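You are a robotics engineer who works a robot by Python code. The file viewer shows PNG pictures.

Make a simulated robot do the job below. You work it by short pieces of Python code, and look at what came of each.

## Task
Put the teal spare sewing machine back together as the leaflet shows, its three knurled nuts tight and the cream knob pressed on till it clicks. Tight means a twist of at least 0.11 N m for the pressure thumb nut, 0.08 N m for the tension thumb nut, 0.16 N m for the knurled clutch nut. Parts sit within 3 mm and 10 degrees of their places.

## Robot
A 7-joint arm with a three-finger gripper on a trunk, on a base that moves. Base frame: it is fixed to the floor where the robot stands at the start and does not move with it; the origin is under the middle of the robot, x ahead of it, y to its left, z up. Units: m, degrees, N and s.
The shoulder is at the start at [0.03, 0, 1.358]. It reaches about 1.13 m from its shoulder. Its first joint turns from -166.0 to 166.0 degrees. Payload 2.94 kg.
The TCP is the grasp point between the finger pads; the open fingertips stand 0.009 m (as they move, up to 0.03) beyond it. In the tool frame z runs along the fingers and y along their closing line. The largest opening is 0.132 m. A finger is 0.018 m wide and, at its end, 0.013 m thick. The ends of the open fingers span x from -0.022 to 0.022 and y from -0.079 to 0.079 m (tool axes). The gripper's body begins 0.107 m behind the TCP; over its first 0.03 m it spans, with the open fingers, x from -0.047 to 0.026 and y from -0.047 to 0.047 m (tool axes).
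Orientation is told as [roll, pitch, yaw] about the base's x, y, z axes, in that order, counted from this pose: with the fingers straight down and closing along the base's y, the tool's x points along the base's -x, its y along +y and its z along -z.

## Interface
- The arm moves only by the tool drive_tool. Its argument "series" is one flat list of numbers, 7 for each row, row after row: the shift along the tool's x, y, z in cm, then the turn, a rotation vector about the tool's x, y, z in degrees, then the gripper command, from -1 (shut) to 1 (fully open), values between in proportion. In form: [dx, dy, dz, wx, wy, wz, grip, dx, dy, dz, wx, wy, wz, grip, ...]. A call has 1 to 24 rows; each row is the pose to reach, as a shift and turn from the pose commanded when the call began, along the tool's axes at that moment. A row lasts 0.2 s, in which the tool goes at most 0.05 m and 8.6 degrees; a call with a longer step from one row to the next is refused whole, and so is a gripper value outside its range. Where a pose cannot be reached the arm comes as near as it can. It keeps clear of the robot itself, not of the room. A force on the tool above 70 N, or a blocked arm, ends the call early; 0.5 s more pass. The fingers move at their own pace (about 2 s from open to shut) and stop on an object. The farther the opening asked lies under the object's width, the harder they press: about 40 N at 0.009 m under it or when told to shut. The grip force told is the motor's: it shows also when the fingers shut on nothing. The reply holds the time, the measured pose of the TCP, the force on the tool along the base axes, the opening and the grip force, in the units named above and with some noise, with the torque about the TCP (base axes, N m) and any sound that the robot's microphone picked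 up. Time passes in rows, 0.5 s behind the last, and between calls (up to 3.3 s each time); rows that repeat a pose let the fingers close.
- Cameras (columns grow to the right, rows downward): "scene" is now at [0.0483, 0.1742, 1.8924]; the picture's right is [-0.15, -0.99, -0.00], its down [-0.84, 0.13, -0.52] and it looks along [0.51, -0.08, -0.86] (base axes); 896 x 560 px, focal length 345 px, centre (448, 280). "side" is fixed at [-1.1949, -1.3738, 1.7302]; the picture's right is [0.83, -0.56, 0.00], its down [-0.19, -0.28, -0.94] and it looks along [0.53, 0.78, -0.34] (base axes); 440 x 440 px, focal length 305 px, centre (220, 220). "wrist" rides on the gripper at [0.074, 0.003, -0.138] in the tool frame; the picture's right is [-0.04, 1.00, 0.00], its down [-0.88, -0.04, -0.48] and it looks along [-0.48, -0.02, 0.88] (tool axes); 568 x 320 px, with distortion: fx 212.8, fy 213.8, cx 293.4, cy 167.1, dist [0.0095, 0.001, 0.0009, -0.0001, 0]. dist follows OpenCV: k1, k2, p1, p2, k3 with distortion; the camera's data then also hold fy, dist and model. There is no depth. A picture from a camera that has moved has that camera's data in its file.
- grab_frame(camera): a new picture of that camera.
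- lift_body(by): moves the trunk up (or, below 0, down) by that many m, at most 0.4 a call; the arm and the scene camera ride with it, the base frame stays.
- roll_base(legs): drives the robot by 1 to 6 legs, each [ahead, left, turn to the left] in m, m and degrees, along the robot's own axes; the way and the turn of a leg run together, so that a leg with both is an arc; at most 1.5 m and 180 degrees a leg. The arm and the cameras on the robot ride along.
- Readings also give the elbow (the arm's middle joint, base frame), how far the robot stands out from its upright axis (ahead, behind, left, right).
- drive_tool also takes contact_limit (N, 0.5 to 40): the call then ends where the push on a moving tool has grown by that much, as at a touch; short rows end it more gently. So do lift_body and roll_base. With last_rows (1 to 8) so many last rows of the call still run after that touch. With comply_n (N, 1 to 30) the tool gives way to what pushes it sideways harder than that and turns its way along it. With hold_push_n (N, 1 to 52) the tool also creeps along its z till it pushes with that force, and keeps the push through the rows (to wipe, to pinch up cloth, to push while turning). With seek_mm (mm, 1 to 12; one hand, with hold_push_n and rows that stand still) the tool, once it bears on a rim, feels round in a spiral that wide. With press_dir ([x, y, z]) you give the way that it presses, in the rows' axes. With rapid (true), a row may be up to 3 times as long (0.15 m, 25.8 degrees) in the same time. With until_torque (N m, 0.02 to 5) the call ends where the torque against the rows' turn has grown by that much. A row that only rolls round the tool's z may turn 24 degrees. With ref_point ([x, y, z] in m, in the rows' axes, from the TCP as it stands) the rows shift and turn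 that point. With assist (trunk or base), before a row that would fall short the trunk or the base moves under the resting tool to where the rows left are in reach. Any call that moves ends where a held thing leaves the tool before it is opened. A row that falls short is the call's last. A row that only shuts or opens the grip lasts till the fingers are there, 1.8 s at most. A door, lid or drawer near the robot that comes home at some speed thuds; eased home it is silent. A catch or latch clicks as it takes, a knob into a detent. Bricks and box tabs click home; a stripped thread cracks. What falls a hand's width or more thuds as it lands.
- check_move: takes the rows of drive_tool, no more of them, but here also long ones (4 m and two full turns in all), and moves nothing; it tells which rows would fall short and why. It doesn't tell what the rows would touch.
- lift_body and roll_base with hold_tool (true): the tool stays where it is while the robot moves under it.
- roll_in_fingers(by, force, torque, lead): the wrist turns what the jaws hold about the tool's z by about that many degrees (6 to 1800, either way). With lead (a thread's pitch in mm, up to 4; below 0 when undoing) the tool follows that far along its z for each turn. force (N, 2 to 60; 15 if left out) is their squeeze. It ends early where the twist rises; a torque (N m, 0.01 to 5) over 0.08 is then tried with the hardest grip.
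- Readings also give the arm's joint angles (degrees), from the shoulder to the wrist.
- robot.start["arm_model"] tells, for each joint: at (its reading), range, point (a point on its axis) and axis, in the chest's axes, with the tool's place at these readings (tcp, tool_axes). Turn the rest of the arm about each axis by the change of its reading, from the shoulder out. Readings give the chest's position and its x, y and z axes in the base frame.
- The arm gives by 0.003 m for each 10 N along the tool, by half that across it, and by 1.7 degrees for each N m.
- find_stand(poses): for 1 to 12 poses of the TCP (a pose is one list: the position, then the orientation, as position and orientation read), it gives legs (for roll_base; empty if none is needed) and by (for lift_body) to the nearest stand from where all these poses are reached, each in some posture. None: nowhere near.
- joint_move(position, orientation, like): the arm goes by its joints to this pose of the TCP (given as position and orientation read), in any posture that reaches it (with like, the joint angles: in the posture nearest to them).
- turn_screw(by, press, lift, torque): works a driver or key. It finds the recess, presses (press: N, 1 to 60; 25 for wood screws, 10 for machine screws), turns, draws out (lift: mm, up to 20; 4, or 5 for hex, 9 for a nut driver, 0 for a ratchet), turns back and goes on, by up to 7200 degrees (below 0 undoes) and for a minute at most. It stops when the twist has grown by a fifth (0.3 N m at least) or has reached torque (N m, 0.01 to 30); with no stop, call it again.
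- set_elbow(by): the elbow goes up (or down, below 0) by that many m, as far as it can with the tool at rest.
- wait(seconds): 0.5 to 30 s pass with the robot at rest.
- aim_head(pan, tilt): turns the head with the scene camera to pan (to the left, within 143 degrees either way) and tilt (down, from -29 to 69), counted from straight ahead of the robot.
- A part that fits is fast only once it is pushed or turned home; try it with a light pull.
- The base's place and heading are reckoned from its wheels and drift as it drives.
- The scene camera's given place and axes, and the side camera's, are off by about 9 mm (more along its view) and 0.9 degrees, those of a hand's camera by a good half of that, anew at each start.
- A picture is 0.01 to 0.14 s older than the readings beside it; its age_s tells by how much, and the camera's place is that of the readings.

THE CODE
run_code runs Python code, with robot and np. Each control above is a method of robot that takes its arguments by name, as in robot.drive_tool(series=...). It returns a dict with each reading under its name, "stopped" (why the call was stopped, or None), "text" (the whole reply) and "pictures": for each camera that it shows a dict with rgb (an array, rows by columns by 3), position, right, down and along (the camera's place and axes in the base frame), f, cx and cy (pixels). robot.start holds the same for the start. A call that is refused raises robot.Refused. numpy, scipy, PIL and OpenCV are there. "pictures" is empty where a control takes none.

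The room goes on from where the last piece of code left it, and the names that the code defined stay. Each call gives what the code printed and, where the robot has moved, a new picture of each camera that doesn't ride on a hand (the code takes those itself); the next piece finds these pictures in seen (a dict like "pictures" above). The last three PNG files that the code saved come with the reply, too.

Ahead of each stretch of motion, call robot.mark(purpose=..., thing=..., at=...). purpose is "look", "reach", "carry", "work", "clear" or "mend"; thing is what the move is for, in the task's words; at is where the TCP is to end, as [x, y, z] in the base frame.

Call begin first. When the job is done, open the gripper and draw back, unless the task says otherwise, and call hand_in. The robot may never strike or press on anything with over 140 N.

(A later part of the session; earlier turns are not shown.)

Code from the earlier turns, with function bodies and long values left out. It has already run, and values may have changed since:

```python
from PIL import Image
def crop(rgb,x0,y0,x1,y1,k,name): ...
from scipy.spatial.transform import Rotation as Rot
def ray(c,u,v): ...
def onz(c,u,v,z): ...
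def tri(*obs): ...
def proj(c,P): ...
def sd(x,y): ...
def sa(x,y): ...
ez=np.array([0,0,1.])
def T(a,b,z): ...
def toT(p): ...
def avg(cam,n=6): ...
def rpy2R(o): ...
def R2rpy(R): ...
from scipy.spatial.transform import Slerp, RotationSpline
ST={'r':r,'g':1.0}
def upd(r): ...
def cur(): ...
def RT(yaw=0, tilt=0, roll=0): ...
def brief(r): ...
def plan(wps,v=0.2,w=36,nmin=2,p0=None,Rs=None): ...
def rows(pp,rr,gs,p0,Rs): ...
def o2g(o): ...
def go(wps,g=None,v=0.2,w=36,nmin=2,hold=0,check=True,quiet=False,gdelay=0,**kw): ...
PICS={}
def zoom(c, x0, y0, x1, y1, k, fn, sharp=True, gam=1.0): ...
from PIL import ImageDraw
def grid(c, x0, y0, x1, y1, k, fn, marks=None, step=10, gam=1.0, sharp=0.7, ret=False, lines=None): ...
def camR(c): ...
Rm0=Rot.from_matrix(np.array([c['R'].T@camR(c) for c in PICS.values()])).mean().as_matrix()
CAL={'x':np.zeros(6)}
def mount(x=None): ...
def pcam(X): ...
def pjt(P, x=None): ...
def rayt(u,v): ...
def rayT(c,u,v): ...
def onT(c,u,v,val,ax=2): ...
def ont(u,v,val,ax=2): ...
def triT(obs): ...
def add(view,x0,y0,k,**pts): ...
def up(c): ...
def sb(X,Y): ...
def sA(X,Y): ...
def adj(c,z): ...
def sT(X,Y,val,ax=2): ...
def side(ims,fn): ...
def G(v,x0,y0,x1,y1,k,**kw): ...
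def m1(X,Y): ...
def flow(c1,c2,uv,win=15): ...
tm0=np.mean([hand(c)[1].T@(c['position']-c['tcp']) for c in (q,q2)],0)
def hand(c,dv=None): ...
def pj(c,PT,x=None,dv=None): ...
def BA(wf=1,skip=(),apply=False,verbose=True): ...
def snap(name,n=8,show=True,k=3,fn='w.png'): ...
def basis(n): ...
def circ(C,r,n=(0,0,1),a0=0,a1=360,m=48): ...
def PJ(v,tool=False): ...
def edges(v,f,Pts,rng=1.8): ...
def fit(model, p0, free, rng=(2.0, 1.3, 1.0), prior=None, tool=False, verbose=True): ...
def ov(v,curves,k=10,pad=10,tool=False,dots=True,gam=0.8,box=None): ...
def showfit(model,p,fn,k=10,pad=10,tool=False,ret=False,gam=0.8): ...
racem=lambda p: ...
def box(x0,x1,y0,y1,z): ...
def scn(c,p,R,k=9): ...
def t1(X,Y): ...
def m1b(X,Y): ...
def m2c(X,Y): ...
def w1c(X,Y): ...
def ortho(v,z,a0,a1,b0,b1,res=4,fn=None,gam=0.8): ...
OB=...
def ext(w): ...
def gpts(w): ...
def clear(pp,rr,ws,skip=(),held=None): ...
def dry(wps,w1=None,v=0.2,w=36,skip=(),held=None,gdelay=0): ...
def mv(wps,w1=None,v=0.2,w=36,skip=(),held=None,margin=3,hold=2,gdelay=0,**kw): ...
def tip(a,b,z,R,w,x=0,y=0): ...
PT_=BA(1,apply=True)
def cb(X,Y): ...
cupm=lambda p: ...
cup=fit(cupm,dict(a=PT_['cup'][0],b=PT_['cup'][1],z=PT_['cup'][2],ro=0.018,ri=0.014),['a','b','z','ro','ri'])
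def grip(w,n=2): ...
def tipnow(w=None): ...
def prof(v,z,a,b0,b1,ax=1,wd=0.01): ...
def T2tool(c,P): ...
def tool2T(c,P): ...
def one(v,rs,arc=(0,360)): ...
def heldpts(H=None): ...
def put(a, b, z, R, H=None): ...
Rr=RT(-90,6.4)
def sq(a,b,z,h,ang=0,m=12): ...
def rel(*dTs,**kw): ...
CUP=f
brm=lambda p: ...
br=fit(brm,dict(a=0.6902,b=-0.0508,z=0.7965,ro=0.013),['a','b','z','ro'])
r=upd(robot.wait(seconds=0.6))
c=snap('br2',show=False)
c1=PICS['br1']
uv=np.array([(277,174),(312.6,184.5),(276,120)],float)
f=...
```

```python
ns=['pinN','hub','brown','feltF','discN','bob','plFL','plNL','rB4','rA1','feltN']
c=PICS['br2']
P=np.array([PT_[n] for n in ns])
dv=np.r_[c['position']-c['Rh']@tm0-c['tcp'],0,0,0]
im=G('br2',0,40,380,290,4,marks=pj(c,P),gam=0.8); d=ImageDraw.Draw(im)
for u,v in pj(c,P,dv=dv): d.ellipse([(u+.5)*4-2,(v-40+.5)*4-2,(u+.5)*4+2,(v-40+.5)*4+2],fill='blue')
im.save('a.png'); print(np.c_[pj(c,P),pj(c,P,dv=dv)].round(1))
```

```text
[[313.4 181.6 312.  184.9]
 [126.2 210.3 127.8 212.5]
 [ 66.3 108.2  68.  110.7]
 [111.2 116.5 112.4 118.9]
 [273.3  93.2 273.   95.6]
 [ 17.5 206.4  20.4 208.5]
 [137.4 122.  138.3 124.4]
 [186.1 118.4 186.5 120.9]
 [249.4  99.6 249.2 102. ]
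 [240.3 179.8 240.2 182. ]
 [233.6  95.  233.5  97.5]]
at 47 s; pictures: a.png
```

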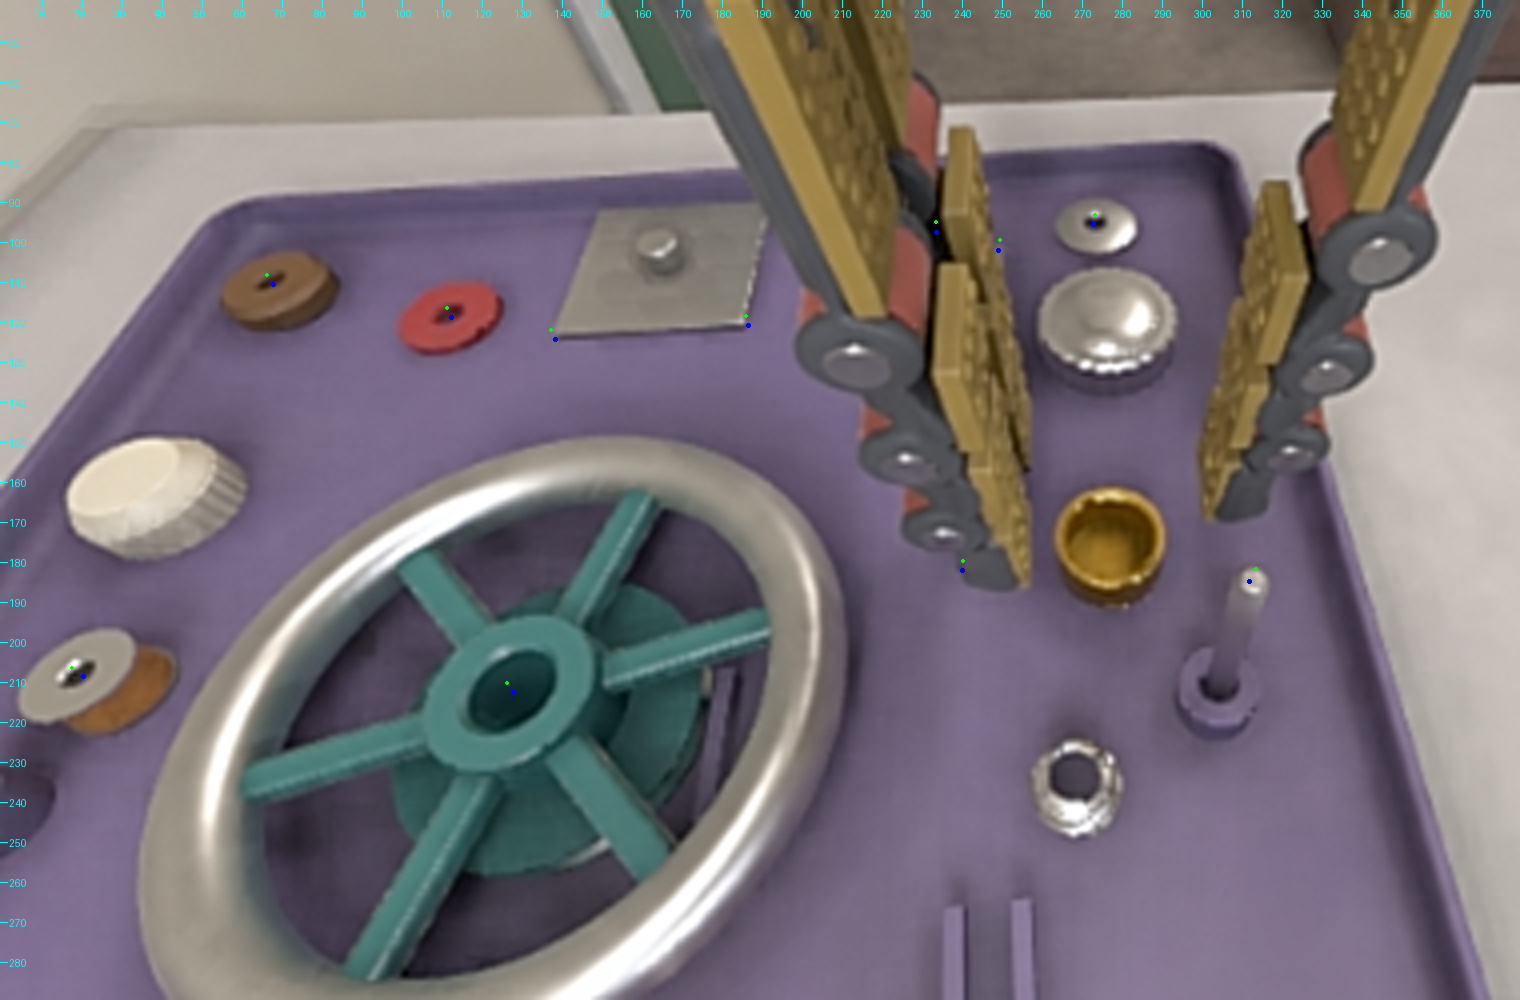

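```python
ks=[k for k in PICS if k not in('w0',)]
tm0_new=np.mean([PICS[k]['Rh'].T@(PICS[k]['position']-PICS[k]['tcp']) for k in ks],0); print(tm0,tm0_new)
CAL['x'][:3]+=tm0-tm0_new; tm0=tm0_new
for k,c in PICS.items():
    c['p']=0.5*(c['tcp']+c['position']-c['Rh']@tm0); c['dv']=np.zeros(6); c['sig']=0.7
add('br2',0,40,4,pinN=(1252,582),hub=(511,689),brown=(270,279),feltF=(448,314),discN=(1095,220),bob=(76,673),plFL=(553,337),plNL=(744,322))
PT_=BA(1,apply=True)
for n in ['cup','spool','hub','bob','brown','feltF','discN','washer','pinN','brass','rA1','plFL','wbase','gR1','pFL','pNL']: print(n,PT_[n])
def meas():
    r=ST['r']; return np.array(r['position'],float),rpy2R(r['orientation'])
ST['pc'],ST['Rc']=hand(PICS['br2'])[0],Slerp([0,1],Rot.from_matrix([meas()[1],Rr]))(0.3).as_matrix()
def cur(): return ST['pc'].copy(),ST['Rc'].copy()
def upd(r,pp=None,Rp=None):
    ST['r']=r; pm,Rm=meas()
    if Rp is not None:
        e=np.degrees(Rot.from_matrix(Rp.T@Rm).magnitude())
        ST['Rc']=Rm if e>1.5 else Slerp([0,1],Rot.from_matrix([Rp,Rm]))(0.25).as_matrix()
    if pp is not None:
        ST['pc']=pm if (r['stopped'] or np.linalg.norm(pm-pp)>0.003) else pp+0.5*(pm-pp)
    return r
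def go(wps,g=None,v=0.2,w=36,nmin=2,hold=0,check=True,quiet=False,gdelay=0,**kw):
    p0,Rs=cur(); pp,rr=plan(wps,v,w,nmin)
    if hold: pp=np.vstack([pp]+[pp[-1:]]*hold); rr=np.concatenate([rr]+[rr[-1:]]*hold)
    g0=ST['g']; g=g0 if g is None else g
    gs=[g0 if i<gdelay else g for i in range(len(pp))]
    if check:
        idx=np.unique(np.linspace(0,len(pp)-1,min(24,len(pp))).round().astype(int))
        c=robot.check_move(series=rows(pp[idx],rr[idx],[g]*len(idx),p0,Rs))
        if 'every row is in reach' not in c['text']: print('CHECK:',c['text']); raise RuntimeError('unreachable')
    k=int(np.ceil(len(pp)/24))
    for ch in np.array_split(np.arange(len(pp)),k):
        r=robot.drive_tool(series=rows(pp[ch],rr[ch],[gs[i] for i in ch],p0,Rs),**kw)
        ST['g']=gs[ch[-1]]; p0,Rs=pp[ch[-1]],rr[ch[-1]]
        if r['stopped']: break
    upd(r,p0,Rs)
    if not quiet or r['stopped']: brief(r)
    return r
def brief(r):
    print('t',r['time'],'T',toT(r['position']),'rpy',r['orientation'],'FT',toT(r.get('mean force',r['contact_force'])).round(1),'MT',toT(r['ft_torque']).round(2),'open',r['opening'],'gf',r['grasp_force'],'q',r['joint angles'],'elb',toT(r['elbow']).round(2))
    known=('time','position','orientation','contact_force','ft_torque','opening','grasp_force','joint angles','elbow','trunk travel','robot x','stands out','chest','head pan','mean force','joints allow')
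    for l in r['text'].split('\n'):
        if not l.startswith(known): print('   >>',l)
def snap(name,n=8,show=False,k=3,fn='w.png'):
    c=avg('wrist',n); c['tcp'],c['R']=meas(); c['open']=ST['r']['opening']; PICS[name]=c
    c['Rh']=camR(c)@Rm0.T; pc=c['position']-c['Rh']@tm0; c['p']=0.5*(c['tcp']+pc); c['sig']=0.7; c['dv']=np.zeros(6)
    print('snap',name,'cam-tcp',(toT(pc-c['tcp'])*1e3).round(1),'est-cmd',(toT(c['p']-ST['pc'])*1e3).round(1),'tip',toT(c['p']+c['Rh']@[0,0,ext(c['open'])]))
    ST['pc']=c['p'].copy()
    if show: Image.fromarray(up(c)).resize((568*k,320*k),Image.LANCZOS).save(fn)
    return c
print(ont(*cb(320,1028),0.0213,0),ont(*cb(716,910),0.0083,0),ont(*cb(701,775),-0.0083,0),ont(*cb(326,822),-0.0047,0))
br['z']=PT_['brass'][2]
br=fit(one('br2',['ro'],(170,370)),dict(br,b=-0.0505),['a','b'],rng=(1.3,1))
```

```text
[ 0.075   0.0023 -0.1355] [ 0.0744  0.003  -0.1371]
mm [5.2744 2.9503 4.2904] deg [-0.3803 -0.2237 -0.2299] sd [0.4711 0.2842 1.4887] [0.0556 0.0846 0.0648] y [-0.7271  0.6707  0.3712]
br2 8 rms [0.16 0.2 ] dv [ 0.  -0.2  0.8] [ 0.02 -0.    0.04]
cup1 11 rms [0.11 0.21] dv [ 0.3  0.1 -0.1] [-0.01 -0.    0.02]
leafL 29 rms [0.02 0.13] dv [-0.4  0.1  0. ] [-0.01  0.01 -0.03]
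leafR 33 rms [0.06 0.13] dv [-0.1 -0.2 -0.2] [0.04 0.03 0.01]
m1 15 rms [0.11 0.27] dv [1.1 0.  0.4] [-0.   -0.05 -0.01]
m2 15 rms [0.13 0.27] dv [ 0.4  0.1 -0.3] [-0.01 -0.01  0.02]
race1 5 rms [0.09 0.05] dv [-0.6  0.2 -0.2] [ 0.  0. -0.]
tray1 21 rms [0.11 0.14] dv [-0.3 -0.3  0. ] [-0.01 -0.   -0.08]
w1 15 rms [0.17 0.19] dv [-0.   0.1 -0.1] [ 0.   -0.    0.01]
fing [-0.   0.1 -0.   0.6  0.1  0.   0.  -0.3 -0.5  0.1  0.2 -0.3]
cup [0.6624 0.0612 0.7976]
spool [0.7358 0.095  0.8239]
hub [ 0.8131 -0.0162  0.8055]
bob [ 0.9163 -0.029   0.7928]
brown [ 0.9377 -0.1512  0.7918]
feltF [ 0.8856 -0.1411  0.7858]
discN [ 0.6897 -0.1725  0.787 ]
washer [0.852  0.1009 0.79  ]
pinN [ 0.6692 -0.0149  0.8443]
brass [ 0.6901 -0.0503  0.7961]
rA1 [ 0.7271 -0.0498  0.7848]
plFL [ 0.8531 -0.1325  0.7836]
wbase [0.6736 0.3209 1.0079]
gR1 [0.6008 0.2837 0.8184]
pFL [0.699  0.6154 0.8201]
pNL [0.6425 0.615  0.82  ]
[0.0213 0.0235 0.0297] [ 0.0083 -0.0235  0.0305] [-0.0083 -0.0232  0.0273] [-0.0047  0.023   0.0289]
{'a': 0.6907, 'b': -0.0511, 'z': 0.7961, 'ro': 0.013} rms px 0.2
at 47 s; pictures: none, as the robot has not moved
```

```python
ST['pc']=hand(PICS['br2'])[0]
r=go([(tip(br['a'],br['b'],br['z']-0.0045,Rr,0.026),Rr)],v=0.05,hold=1,quiet=True)
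grip(0.0225,3); c=snap('br3')
f=fit(one('br3',['ro'],(200,340)),br,['b'],rng=(1.5,1)); f=fit(one('br3',['ro'],(0,360)),f,['a','b'],rng=(1.3,1))
HELD={'c':T2tool(c,[f['a'],f['b'],f['z']]),'n':hand(c)[1].T@ez,'h':0.014,'r':0.013}; print(HELD)
a=ov('br3',[circ([f['a'],f['b'],f['z']],f['ro'])],k=8,box=(235,115,325,205),gam=0.7)
assert ST['r']['grasp_force']>5
robot.mark(purpose='carry',thing='brass bobbin case',at=list(put(0.671,0.587,0.822,Rr)))
p,R=cur()
mv([(p+T(-0.003,-0.003,0.05),Rr),(T(0.60,0.02,0.895),Rr),(T(0.545,0.17,0.90),Rr),(T(0.525,0.38,0.90),Rr),(T(0.535,0.57,0.90),Rr),(T(0.61,0.615,0.89),Rr),(put(0.671,0.590,0.848,Rr),Rr)],held=heldpts(),skip=('table',),v=0.23)
c=snap('br4'); Hc=tool2T(c,HELD['c']); print(Hc)
side([a,ov('br4',[circ(Hc,0.013),circ([CUP['a'],CUP['b'],0.8125],0.0178),sq(0.6708,0.587,0.820,0.0283)],k=9,box=(235,115,325,215),gam=0.55)],'a.png')
```

```text
t 49.5 T [ 0.6917 -0.0476  0.8216] rpy [-0.2, -6.1, -111.4] FT [-0.1 -0.  -0.1] MT [-0.01 -0.   -0.02] open 0.0255 gf 10.0 q [27.6, 10.5, 37.4, 95.9, -10.3, 36.2, 92.2] elb [0.41 0.01 1.4 ]
snap br3 cam-tcp [-2.2  0.8  0.2] est-cmd [-0.7  0.7  0.3] tip [ 0.6905 -0.0503  0.7918]
{'a': 0.6907, 'b': -0.0517, 'z': 0.7961, 'ro': 0.013} rms px 0.14
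{'a': 0.6904, 'b': -0.0509, 'z': 0.7961, 'ro': 0.013} rms px 0.41
{'c': array([-0.0011, -0.0001,  0.0259]), 'n': array([-0.1038, -0.0043, -0.9946]), 'h': 0.014, 'r': 0.013}
clearance mm {'arm': 9.2, 'head': 10.2, 'bed': 13.9, 'pinN': 14.0, 'stud': 24.6}
t 56.6 T [0.6715 0.5931 0.8736] rpy [0.0, -6.3, -111.4] FT [ 0.  -0.1 -0.3] MT [-0.01  0.04  0.04] open 0.0255 gf 9.9 q [-28.6, 43.0, 18.9, 54.3, -4.3, 68.4, 141.8] elb [0.41 0.32 1.29]
snap br4 cam-tcp [-1.7 -0.1 -0.4] est-cmd [-0.7 -0.5 -0.2] tip [0.6706 0.5897 0.8435]
[0.6705 0.5892 0.8478]
at 57 s; pictures: scene, side, a.png
```

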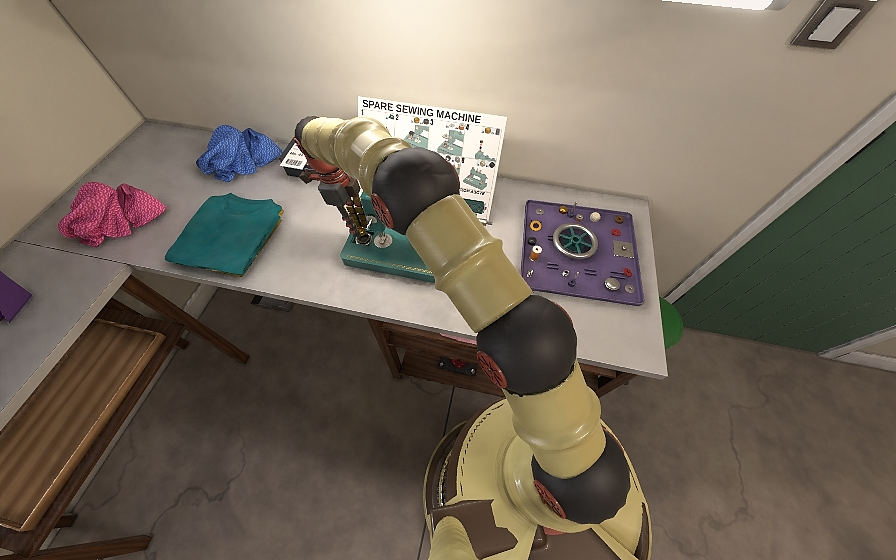

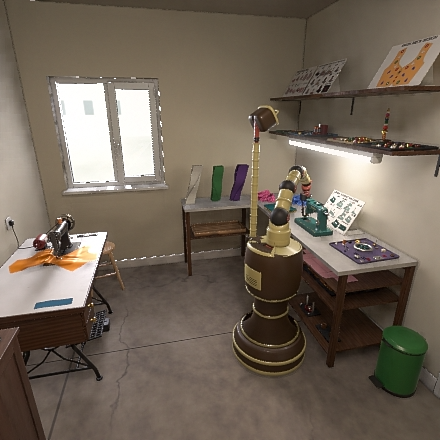

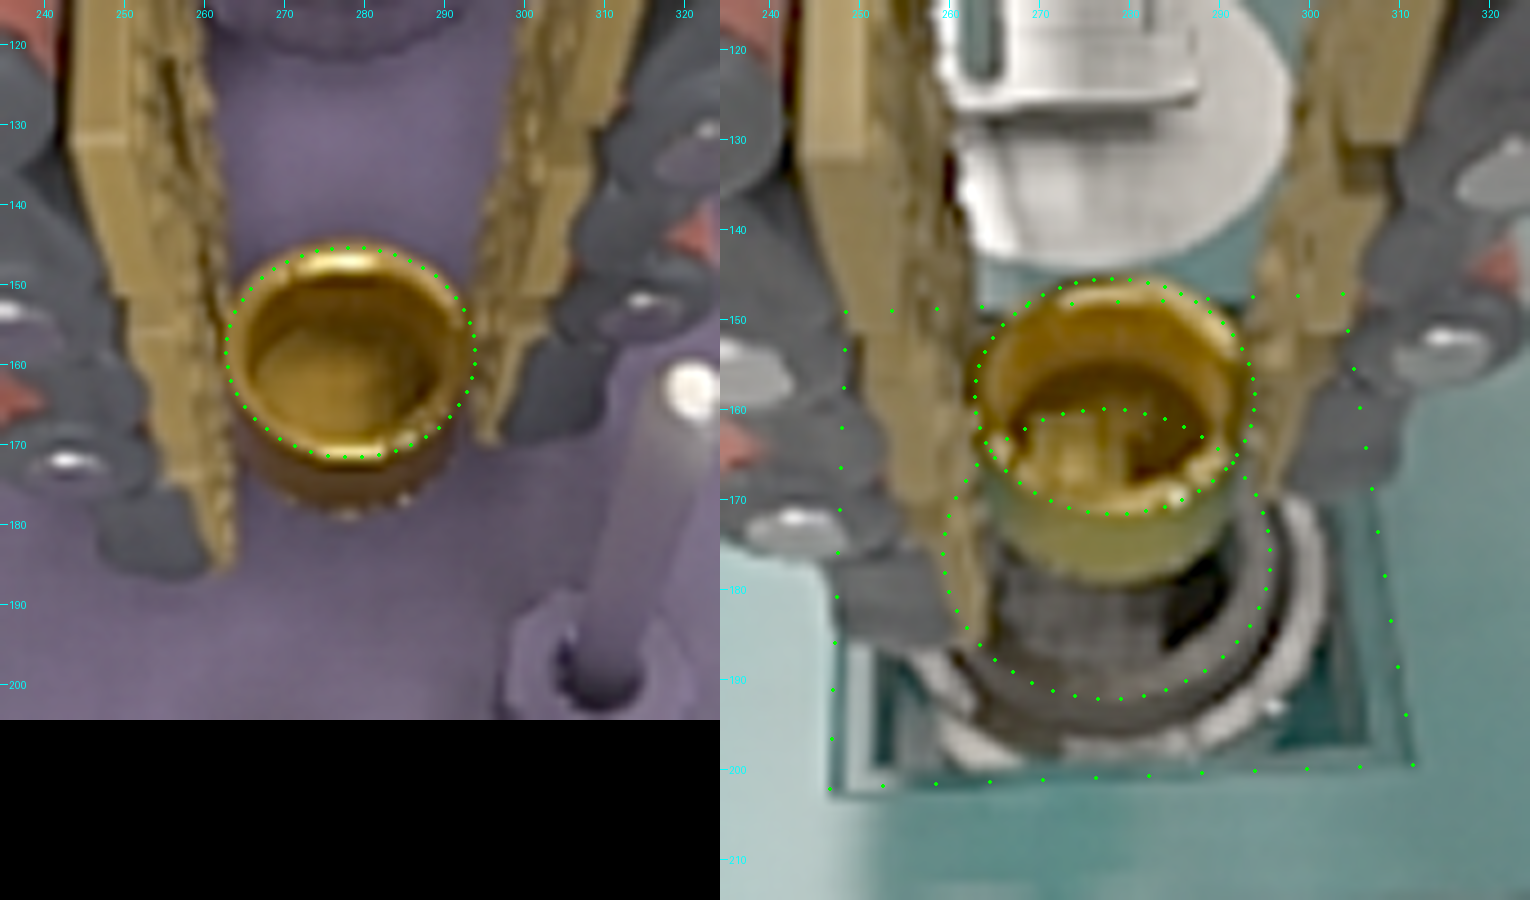

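```python
side([ortho(v,0.812,0.635,0.707,0.552,0.624,8,gam=0.5) for v in ('race1','race3','br4')],'a.png')
for v,(A_,B_) in dict(race1=((247.7,203.7),(311.5,200.3)),race3=((249.3,209.3),(309.5,206.3)),br4=((246.5,203),(311.3,200))).items():
    print(v,onT(PICS[v],*A_,0.82),onT(PICS[v],*B_,0.82))
```

```text
race1 [0.699  0.6154 0.82  ] [0.6426 0.615  0.82  ]
race3 [0.6992 0.6155 0.82  ] [0.6424 0.6154 0.82  ]
br4 [0.6993 0.6161 0.82  ] [0.6427 0.6158 0.82  ]
at 57 s; pictures: a.png
```

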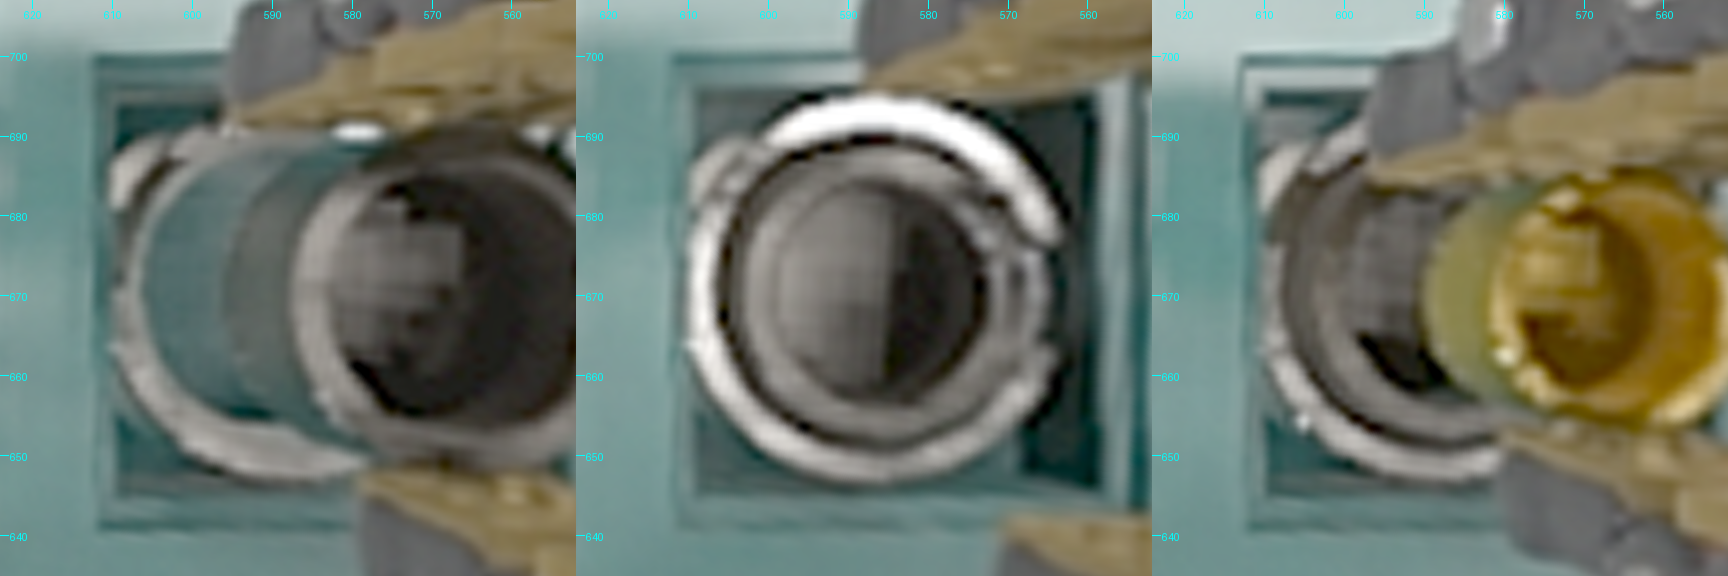

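```python
r=rel((0.0007,-0.0017,-0.012),(0.0007,-0.0017,-0.030),v=0.03,contact_limit=2.5)
c=snap('br5'); Hc=tool2T(c,HELD['c']); print(Hc)
ov('br5',[circ(Hc,0.013),circ([0.671,0.5867,0.815],0.0178),sq(0.6708,0.587,0.820,0.0283)],k=9,box=(235,115,325,205),gam=0.55).save('a.png')
```

```text
t 58.7 T [0.6715 0.5923 0.847 ] rpy [0.0, -6.4, -111.4] FT [ 0.5  0.6 -0.2] MT [-0.04  0.   -0.02] open 0.0255 gf 9.8 q [-28.5, 44.1, 19.9, 54.5, -4.4, 66.0, 141.9] elb [0.42 0.32 1.28]
   >> stopped in row 7: the force on the tool changed by as much as was asked; the commanded pose now lies on the row's line, as far along as the tool got
snap br5 cam-tcp [-0.4 -0.8 -0.4] est-cmd [-0.2 -0.4 -0.2] tip [0.6713 0.5885 0.8169]
[0.6711 0.5879 0.8212]
at 59 s; pictures: scene, side, a.png
```

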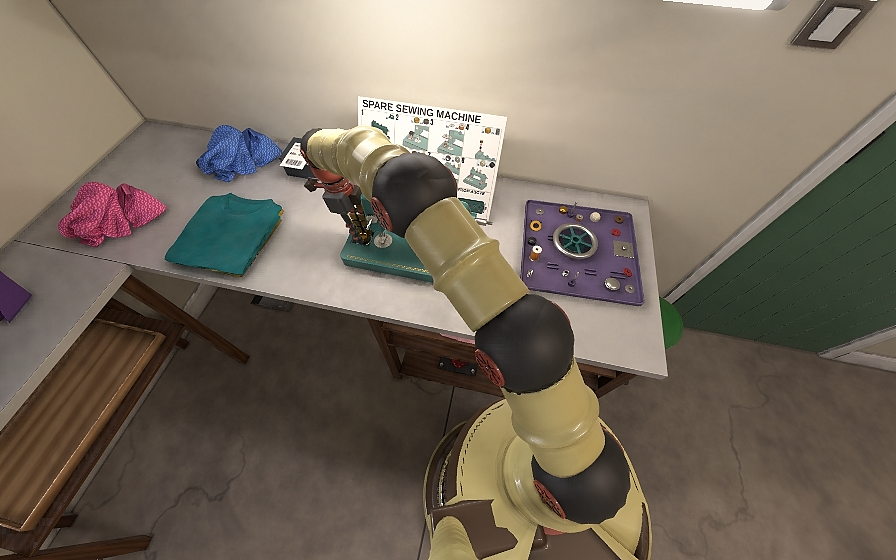

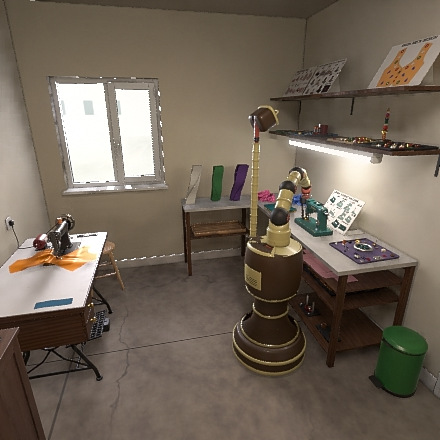

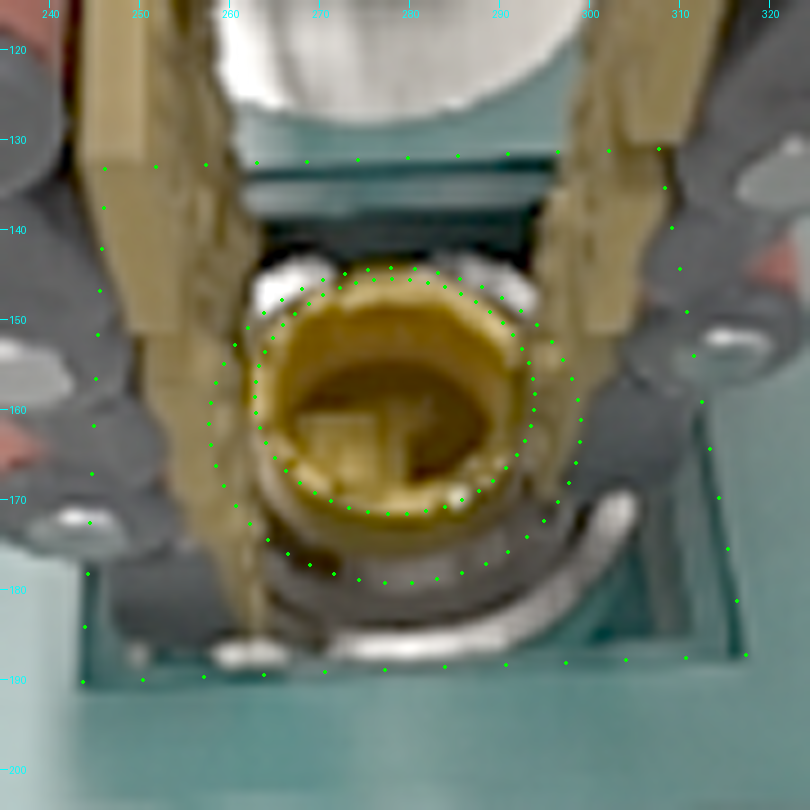

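```python
robot.mark(purpose='clear',thing='brass bobbin case',at=list(cur()[0]+T(0,0.004,0.04)))
r=rel((0,0,0.001),g=o2g(0.0295),nmin=2,hold=2,quiet=True)
r=rel((0,0.004,0.04),v=0.1,hold=1)
c=snap('br6')
f=fit(one('br6',['ro'],(0,360)),dict(br,a=0.671,b=0.587,z=0.814),['a','b','ro'],rng=(2,1.3,1))
side([ov('br6',[circ([f['a'],f['b'],f['z']],f['ro']),sq(0.6708,0.587,0.820,0.0283)],k=9,box=(235,135,325,220),gam=0.6),ortho('br6',0.814,0.635,0.707,0.552,0.624,10,gam=0.6)],'a.png')
```

```text
t 61.3 T [0.6712 0.5957 0.8886] rpy [0.0, -6.4, -111.4] FT [ 0.  -0.3 -0.1] MT [0.02 0.01 0.02] open 0.0291 gf 0.0 q [-28.7, 43.0, 18.0, 53.6, -4.3, 70.1, 141.8] elb [0.42 0.32 1.3 ]
snap br6 cam-tcp [ 0.6  0.9 -0.9] est-cmd [0.2 0.5 0.2] tip [0.6714 0.5928 0.8584]
{'a': 0.671, 'b': 0.5866, 'z': 0.814, 'ro': 0.0131} rms px 0.25
at 61 s; pictures: scene, side, a.png
```

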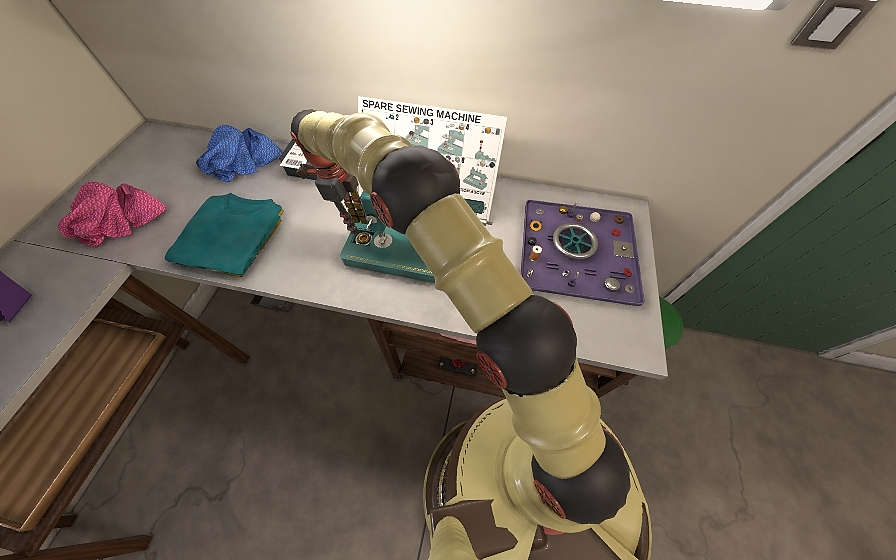

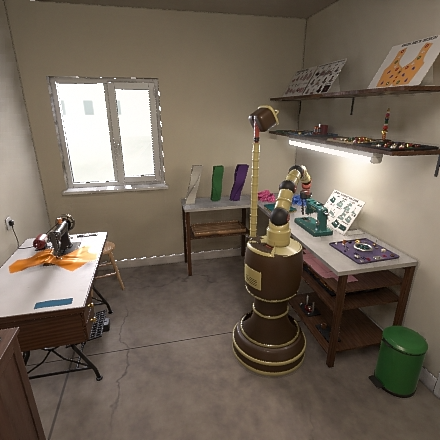

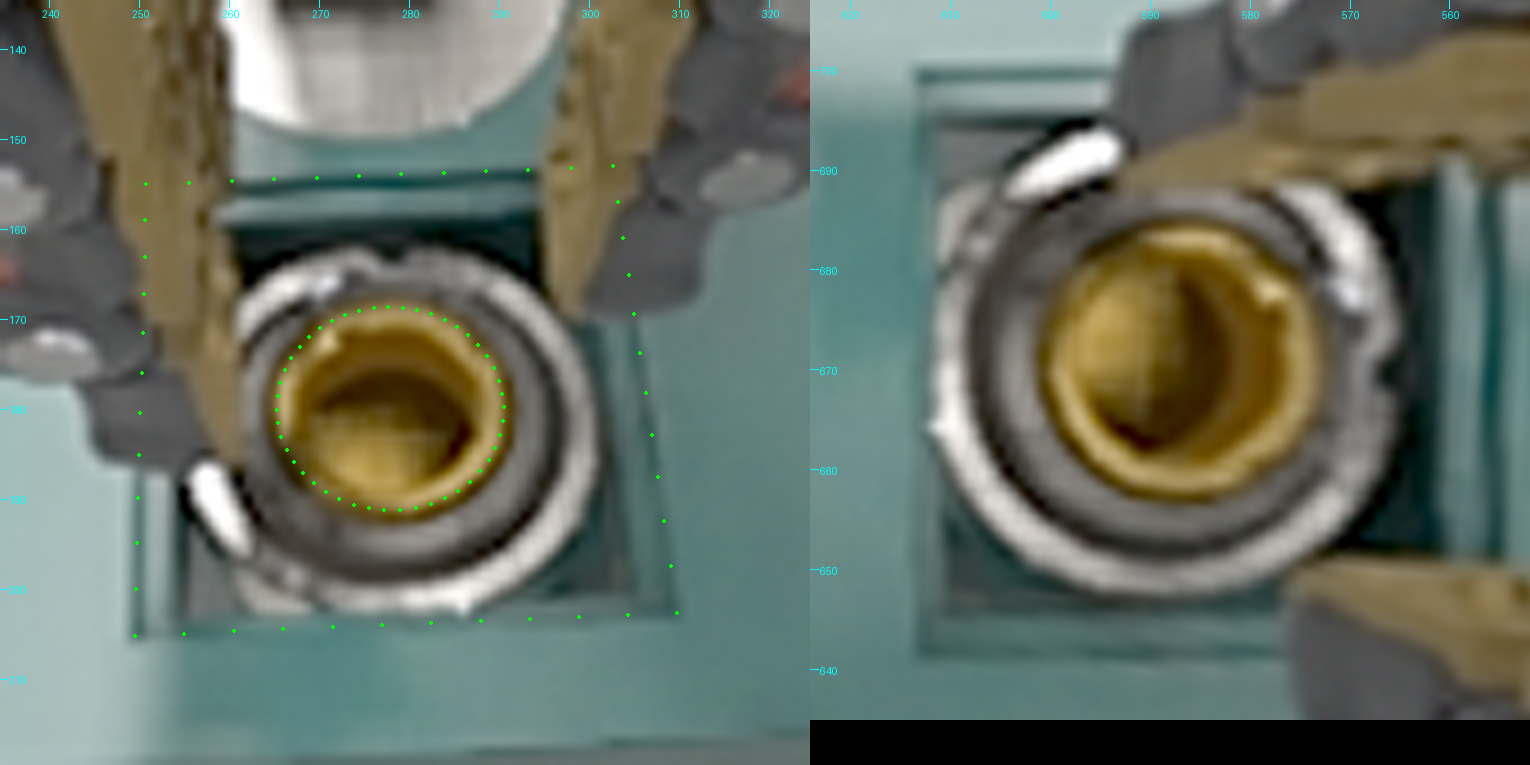

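```python
Rb=RT(-105,6)
OB['cream']=(0.913,0.942,-0.093,-0.063,0.78,0.802); OB['bnut']=(0.922,0.945,0.009,0.032,0.78,0.799); OB['holdF']=(0.917,0.931,-0.009,0.005,0.78,0.792)
bob=dict(a=PT_['bob'][0],b=PT_['bob'][1],z=PT_['bob'][2],ro=0.0102)
robot.mark(purpose='reach',thing='bobbin',at=list(tip(bob['a'],bob['b'],bob['z']-0.004,Rb,0.02)))
mv([(T(0.61,0.615,0.895),Rr),(T(0.535,0.57,0.90),Rr),(T(0.525,0.38,0.90),Rr),(T(0.56,0.12,0.905),Rr),(T(0.72,-0.03,0.91),RT(-97,6)),(T(0.885,-0.04,0.895),Rb),(tip(bob['a'],bob['b']-0.002,0.822,Rb,0.029),Rb)],w1=0.029,v=0.24,margin=0)
c=snap('bob1',show=True)
bob=fit(one('bob1',['ro'],(0,360)),bob,['a','b','ro'],rng=(2.5,1.5,1))
ov('bob1',[circ([bob['a'],bob['b'],bob['z']],bob['ro'])],k=8,box=(215,105,345,235),gam=0.7).save('a.png')
```

```text
clearance mm {'pinF': 9.7, 'wheel': 15.1, 'arm': 17.1, 'head': 18.1, 'cream': 22.6, 'stud': 23.1}
t 69.3 T [ 0.9179 -0.0272  0.8504] rpy [-0.2, -5.9, -126.2] FT [ 0.1 -0.  -0.2] MT [ 0.01  0.01 -0.01] open 0.0291 gf 0.1 q [24.3, 40.8, 21.5, 58.2, -6.5, 60.7, 105.1] elb [0.54 0.02 1.3 ]
snap bob1 cam-tcp [-0.3 -1.6  1.1] est-cmd [ 0.2 -0.4 -0.2] tip [ 0.9169 -0.031   0.8211]
{'a': 0.9156, 'b': -0.0293, 'z': 0.7928, 'ro': 0.0102} rms px 0.2
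at 69 s; pictures: scene, side, w.png, a.png
```

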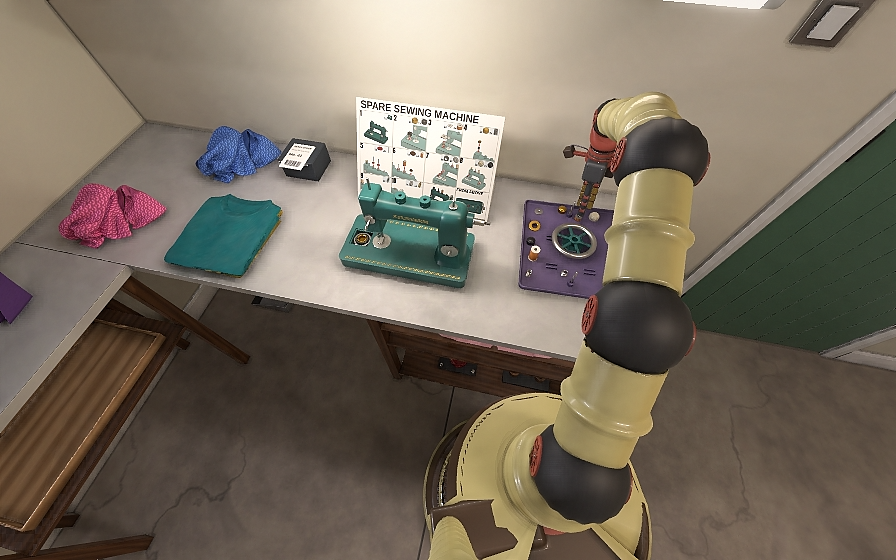

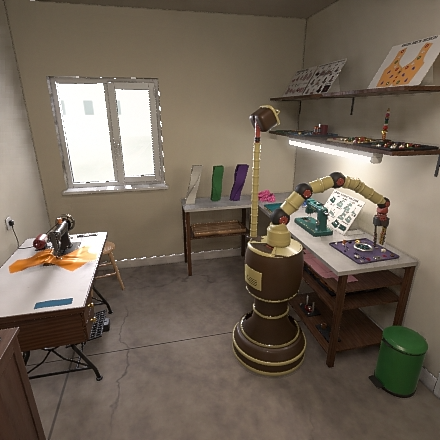

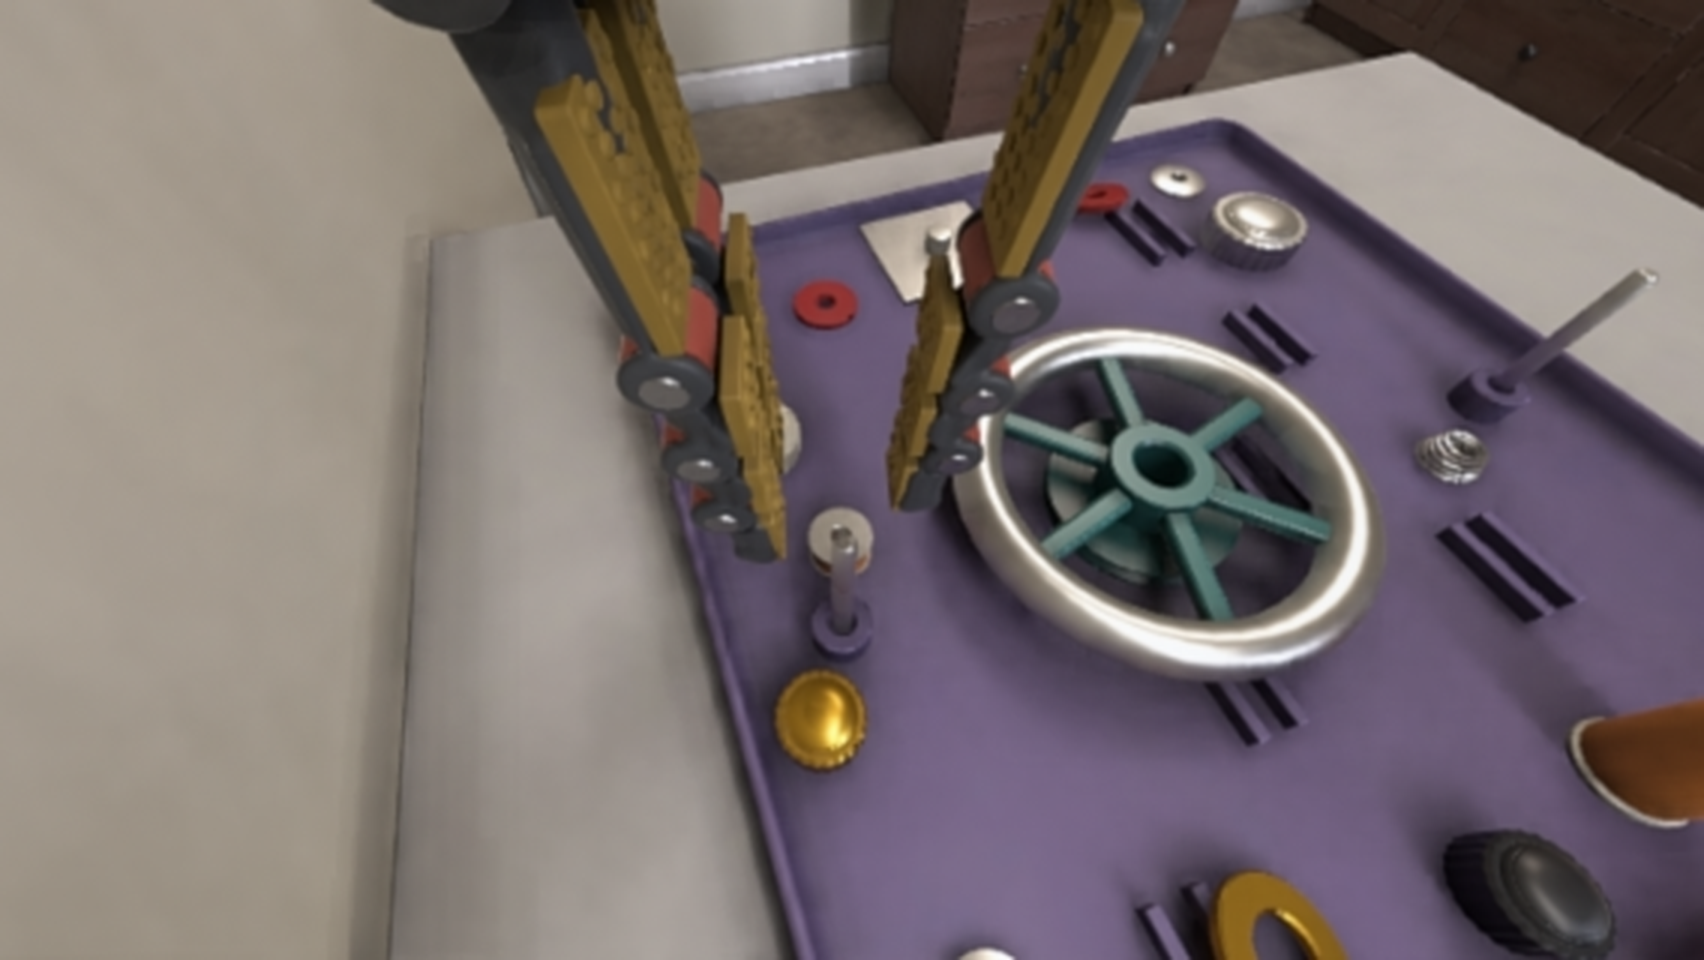

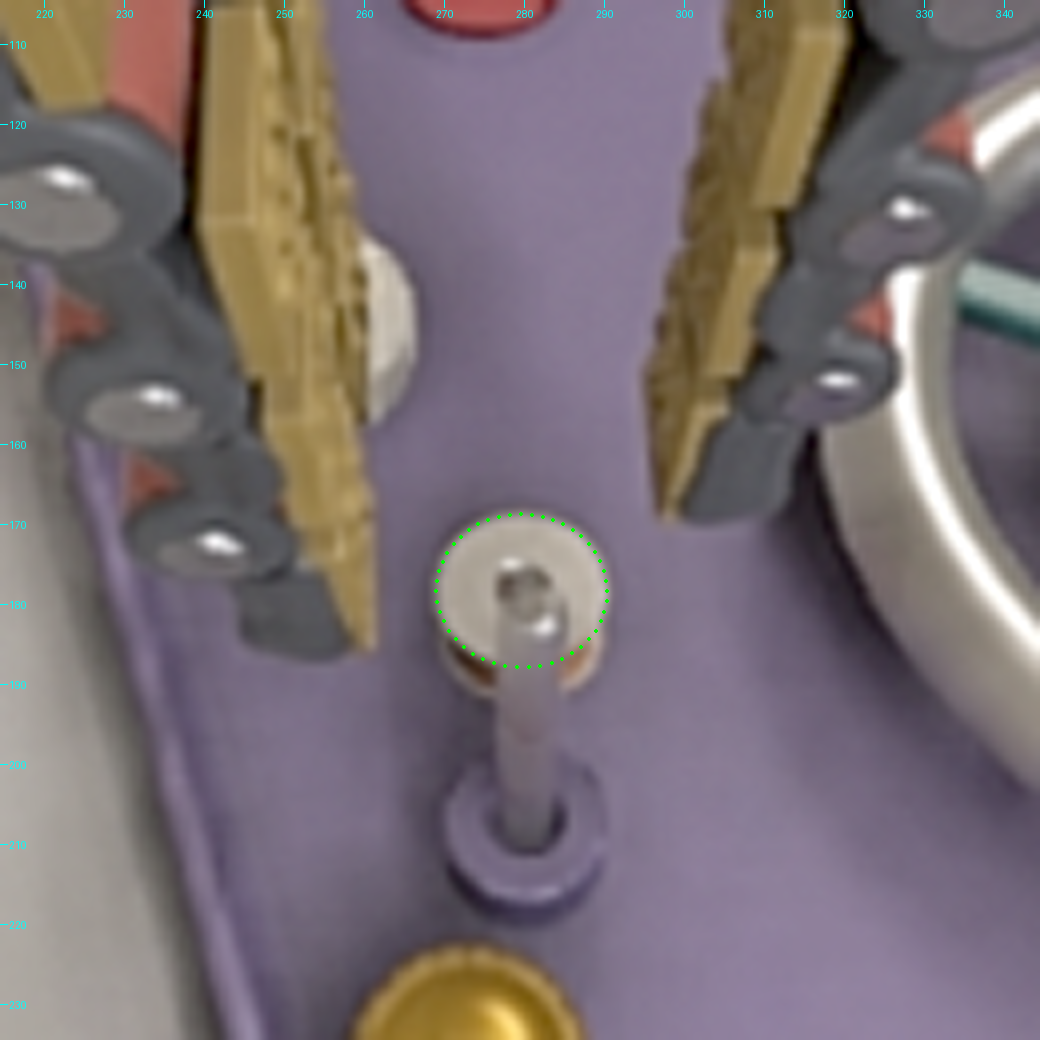

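```python
r=go([(tip(bob['a'],bob['b'],bob['z']-0.0045,Rb,0.0204),Rb)],v=0.05,hold=1,contact_limit=4)
assert not r['stopped']
grip(0.017,3); c=snap('bob2')
f=fit(one('bob2',['ro'],(0,360)),bob,['a','b'],rng=(1.6,1.2,1))
HELD={'c':T2tool(c,[f['a'],f['b'],f['z']]),'n':hand(c)[1].T@ez,'h':0.0105,'r':0.0102}; print(HELD)
a=ov('bob2',[circ([f['a'],f['b'],f['z']],f['ro'])],k=8,box=(235,115,325,205),gam=0.7); a.save('a.png')
assert ST['r']['grasp_force']>5
robot.mark(purpose='carry',thing='bobbin',at=list(put(0.671,0.587,0.819,Rr)))
p,R=cur()
mv([(p+T(-0.002,-0.004,0.07),Rb),(T(0.75,-0.02,0.915),RT(-97,6)),(T(0.56,0.13,0.905),Rr),(T(0.525,0.38,0.90),Rr),(T(0.535,0.57,0.90),Rr),(T(0.61,0.615,0.89),Rr),(put(0.671,0.590,0.845,Rr),Rr)],held=heldpts(),skip=('table','holdF'),v=0.24,margin=0)
c=snap('bob3'); Hc=tool2T(c,HELD['c']); print(Hc,toT(hand(c)[1]@HELD['n']))
side([a,ov('bob3',[circ(Hc,0.0102),circ([0.671,0.5866,0.814],0.0131),sq(0.6708,0.587,0.820,0.0283)],k=9,box=(235,115,325,215),gam=0.55)],'a.png')
```

```text
t 71.2 T [ 0.9173 -0.0255  0.8183] rpy [-0.3, -5.9, -126.2] FT [-0.7 -0.3 -0.5] MT [-0.    0.01  0.  ] open 0.0291 gf 0.2 q [24.2, 42.6, 22.5, 57.9, -6.7, 58.2, 105.6] elb [0.55 0.02 1.28]
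t 72.6 T [ 0.9161 -0.0264  0.8182] rpy [-0.3, -5.9, -126.2] FT [ 0.  -0.1 -0.1] MT [-0.01  0.03  0.01] open 0.0195 gf 6.6 q [24.3, 42.6, 22.5, 58.0, -6.7, 58.3, 105.5] elb [0.55 0.02 1.28]
snap bob2 cam-tcp [ 0.6 -0.2  0.7] est-cmd [-0.5 -0.6  0.2] tip [ 0.9154 -0.0295  0.7884]
{'a': 0.9156, 'b': -0.0295, 'z': 0.7928, 'ro': 0.0102} rms px 0.26
{'c': array([-0.0004,  0.0002,  0.0259]), 'n': array([-0.1011, -0.0051, -0.9949]), 'h': 0.0105, 'r': 0.0102}
clearance mm {'pinF': 4.0, 'cream': 5.6, 'arm': 8.5, 'head': 9.5, 'wheel': 10.8, 'bed': 14.4, 'bnut': 20.7}
t 81.2 T [0.6703 0.5917 0.8711] rpy [-0.1, -6.4, -111.3] FT [-0.1 -0.1 -0.5] MT [ 0.02 -0.02 -0.01] open 0.0191 gf 6.1 q [-28.6, 42.7, 19.7, 54.1, -4.3, 68.2, 141.8] elb [0.42 0.32 1.29]
snap bob3 cam-tcp [-0.8  1.  -0.4] est-cmd [-0.7 -0.3  0. ] tip [0.6698 0.5888 0.8408]
[0.6699 0.5889 0.8452] [-0.0034  0.0103  0.9999]
at 81 s; pictures: scene, side, a.png
```

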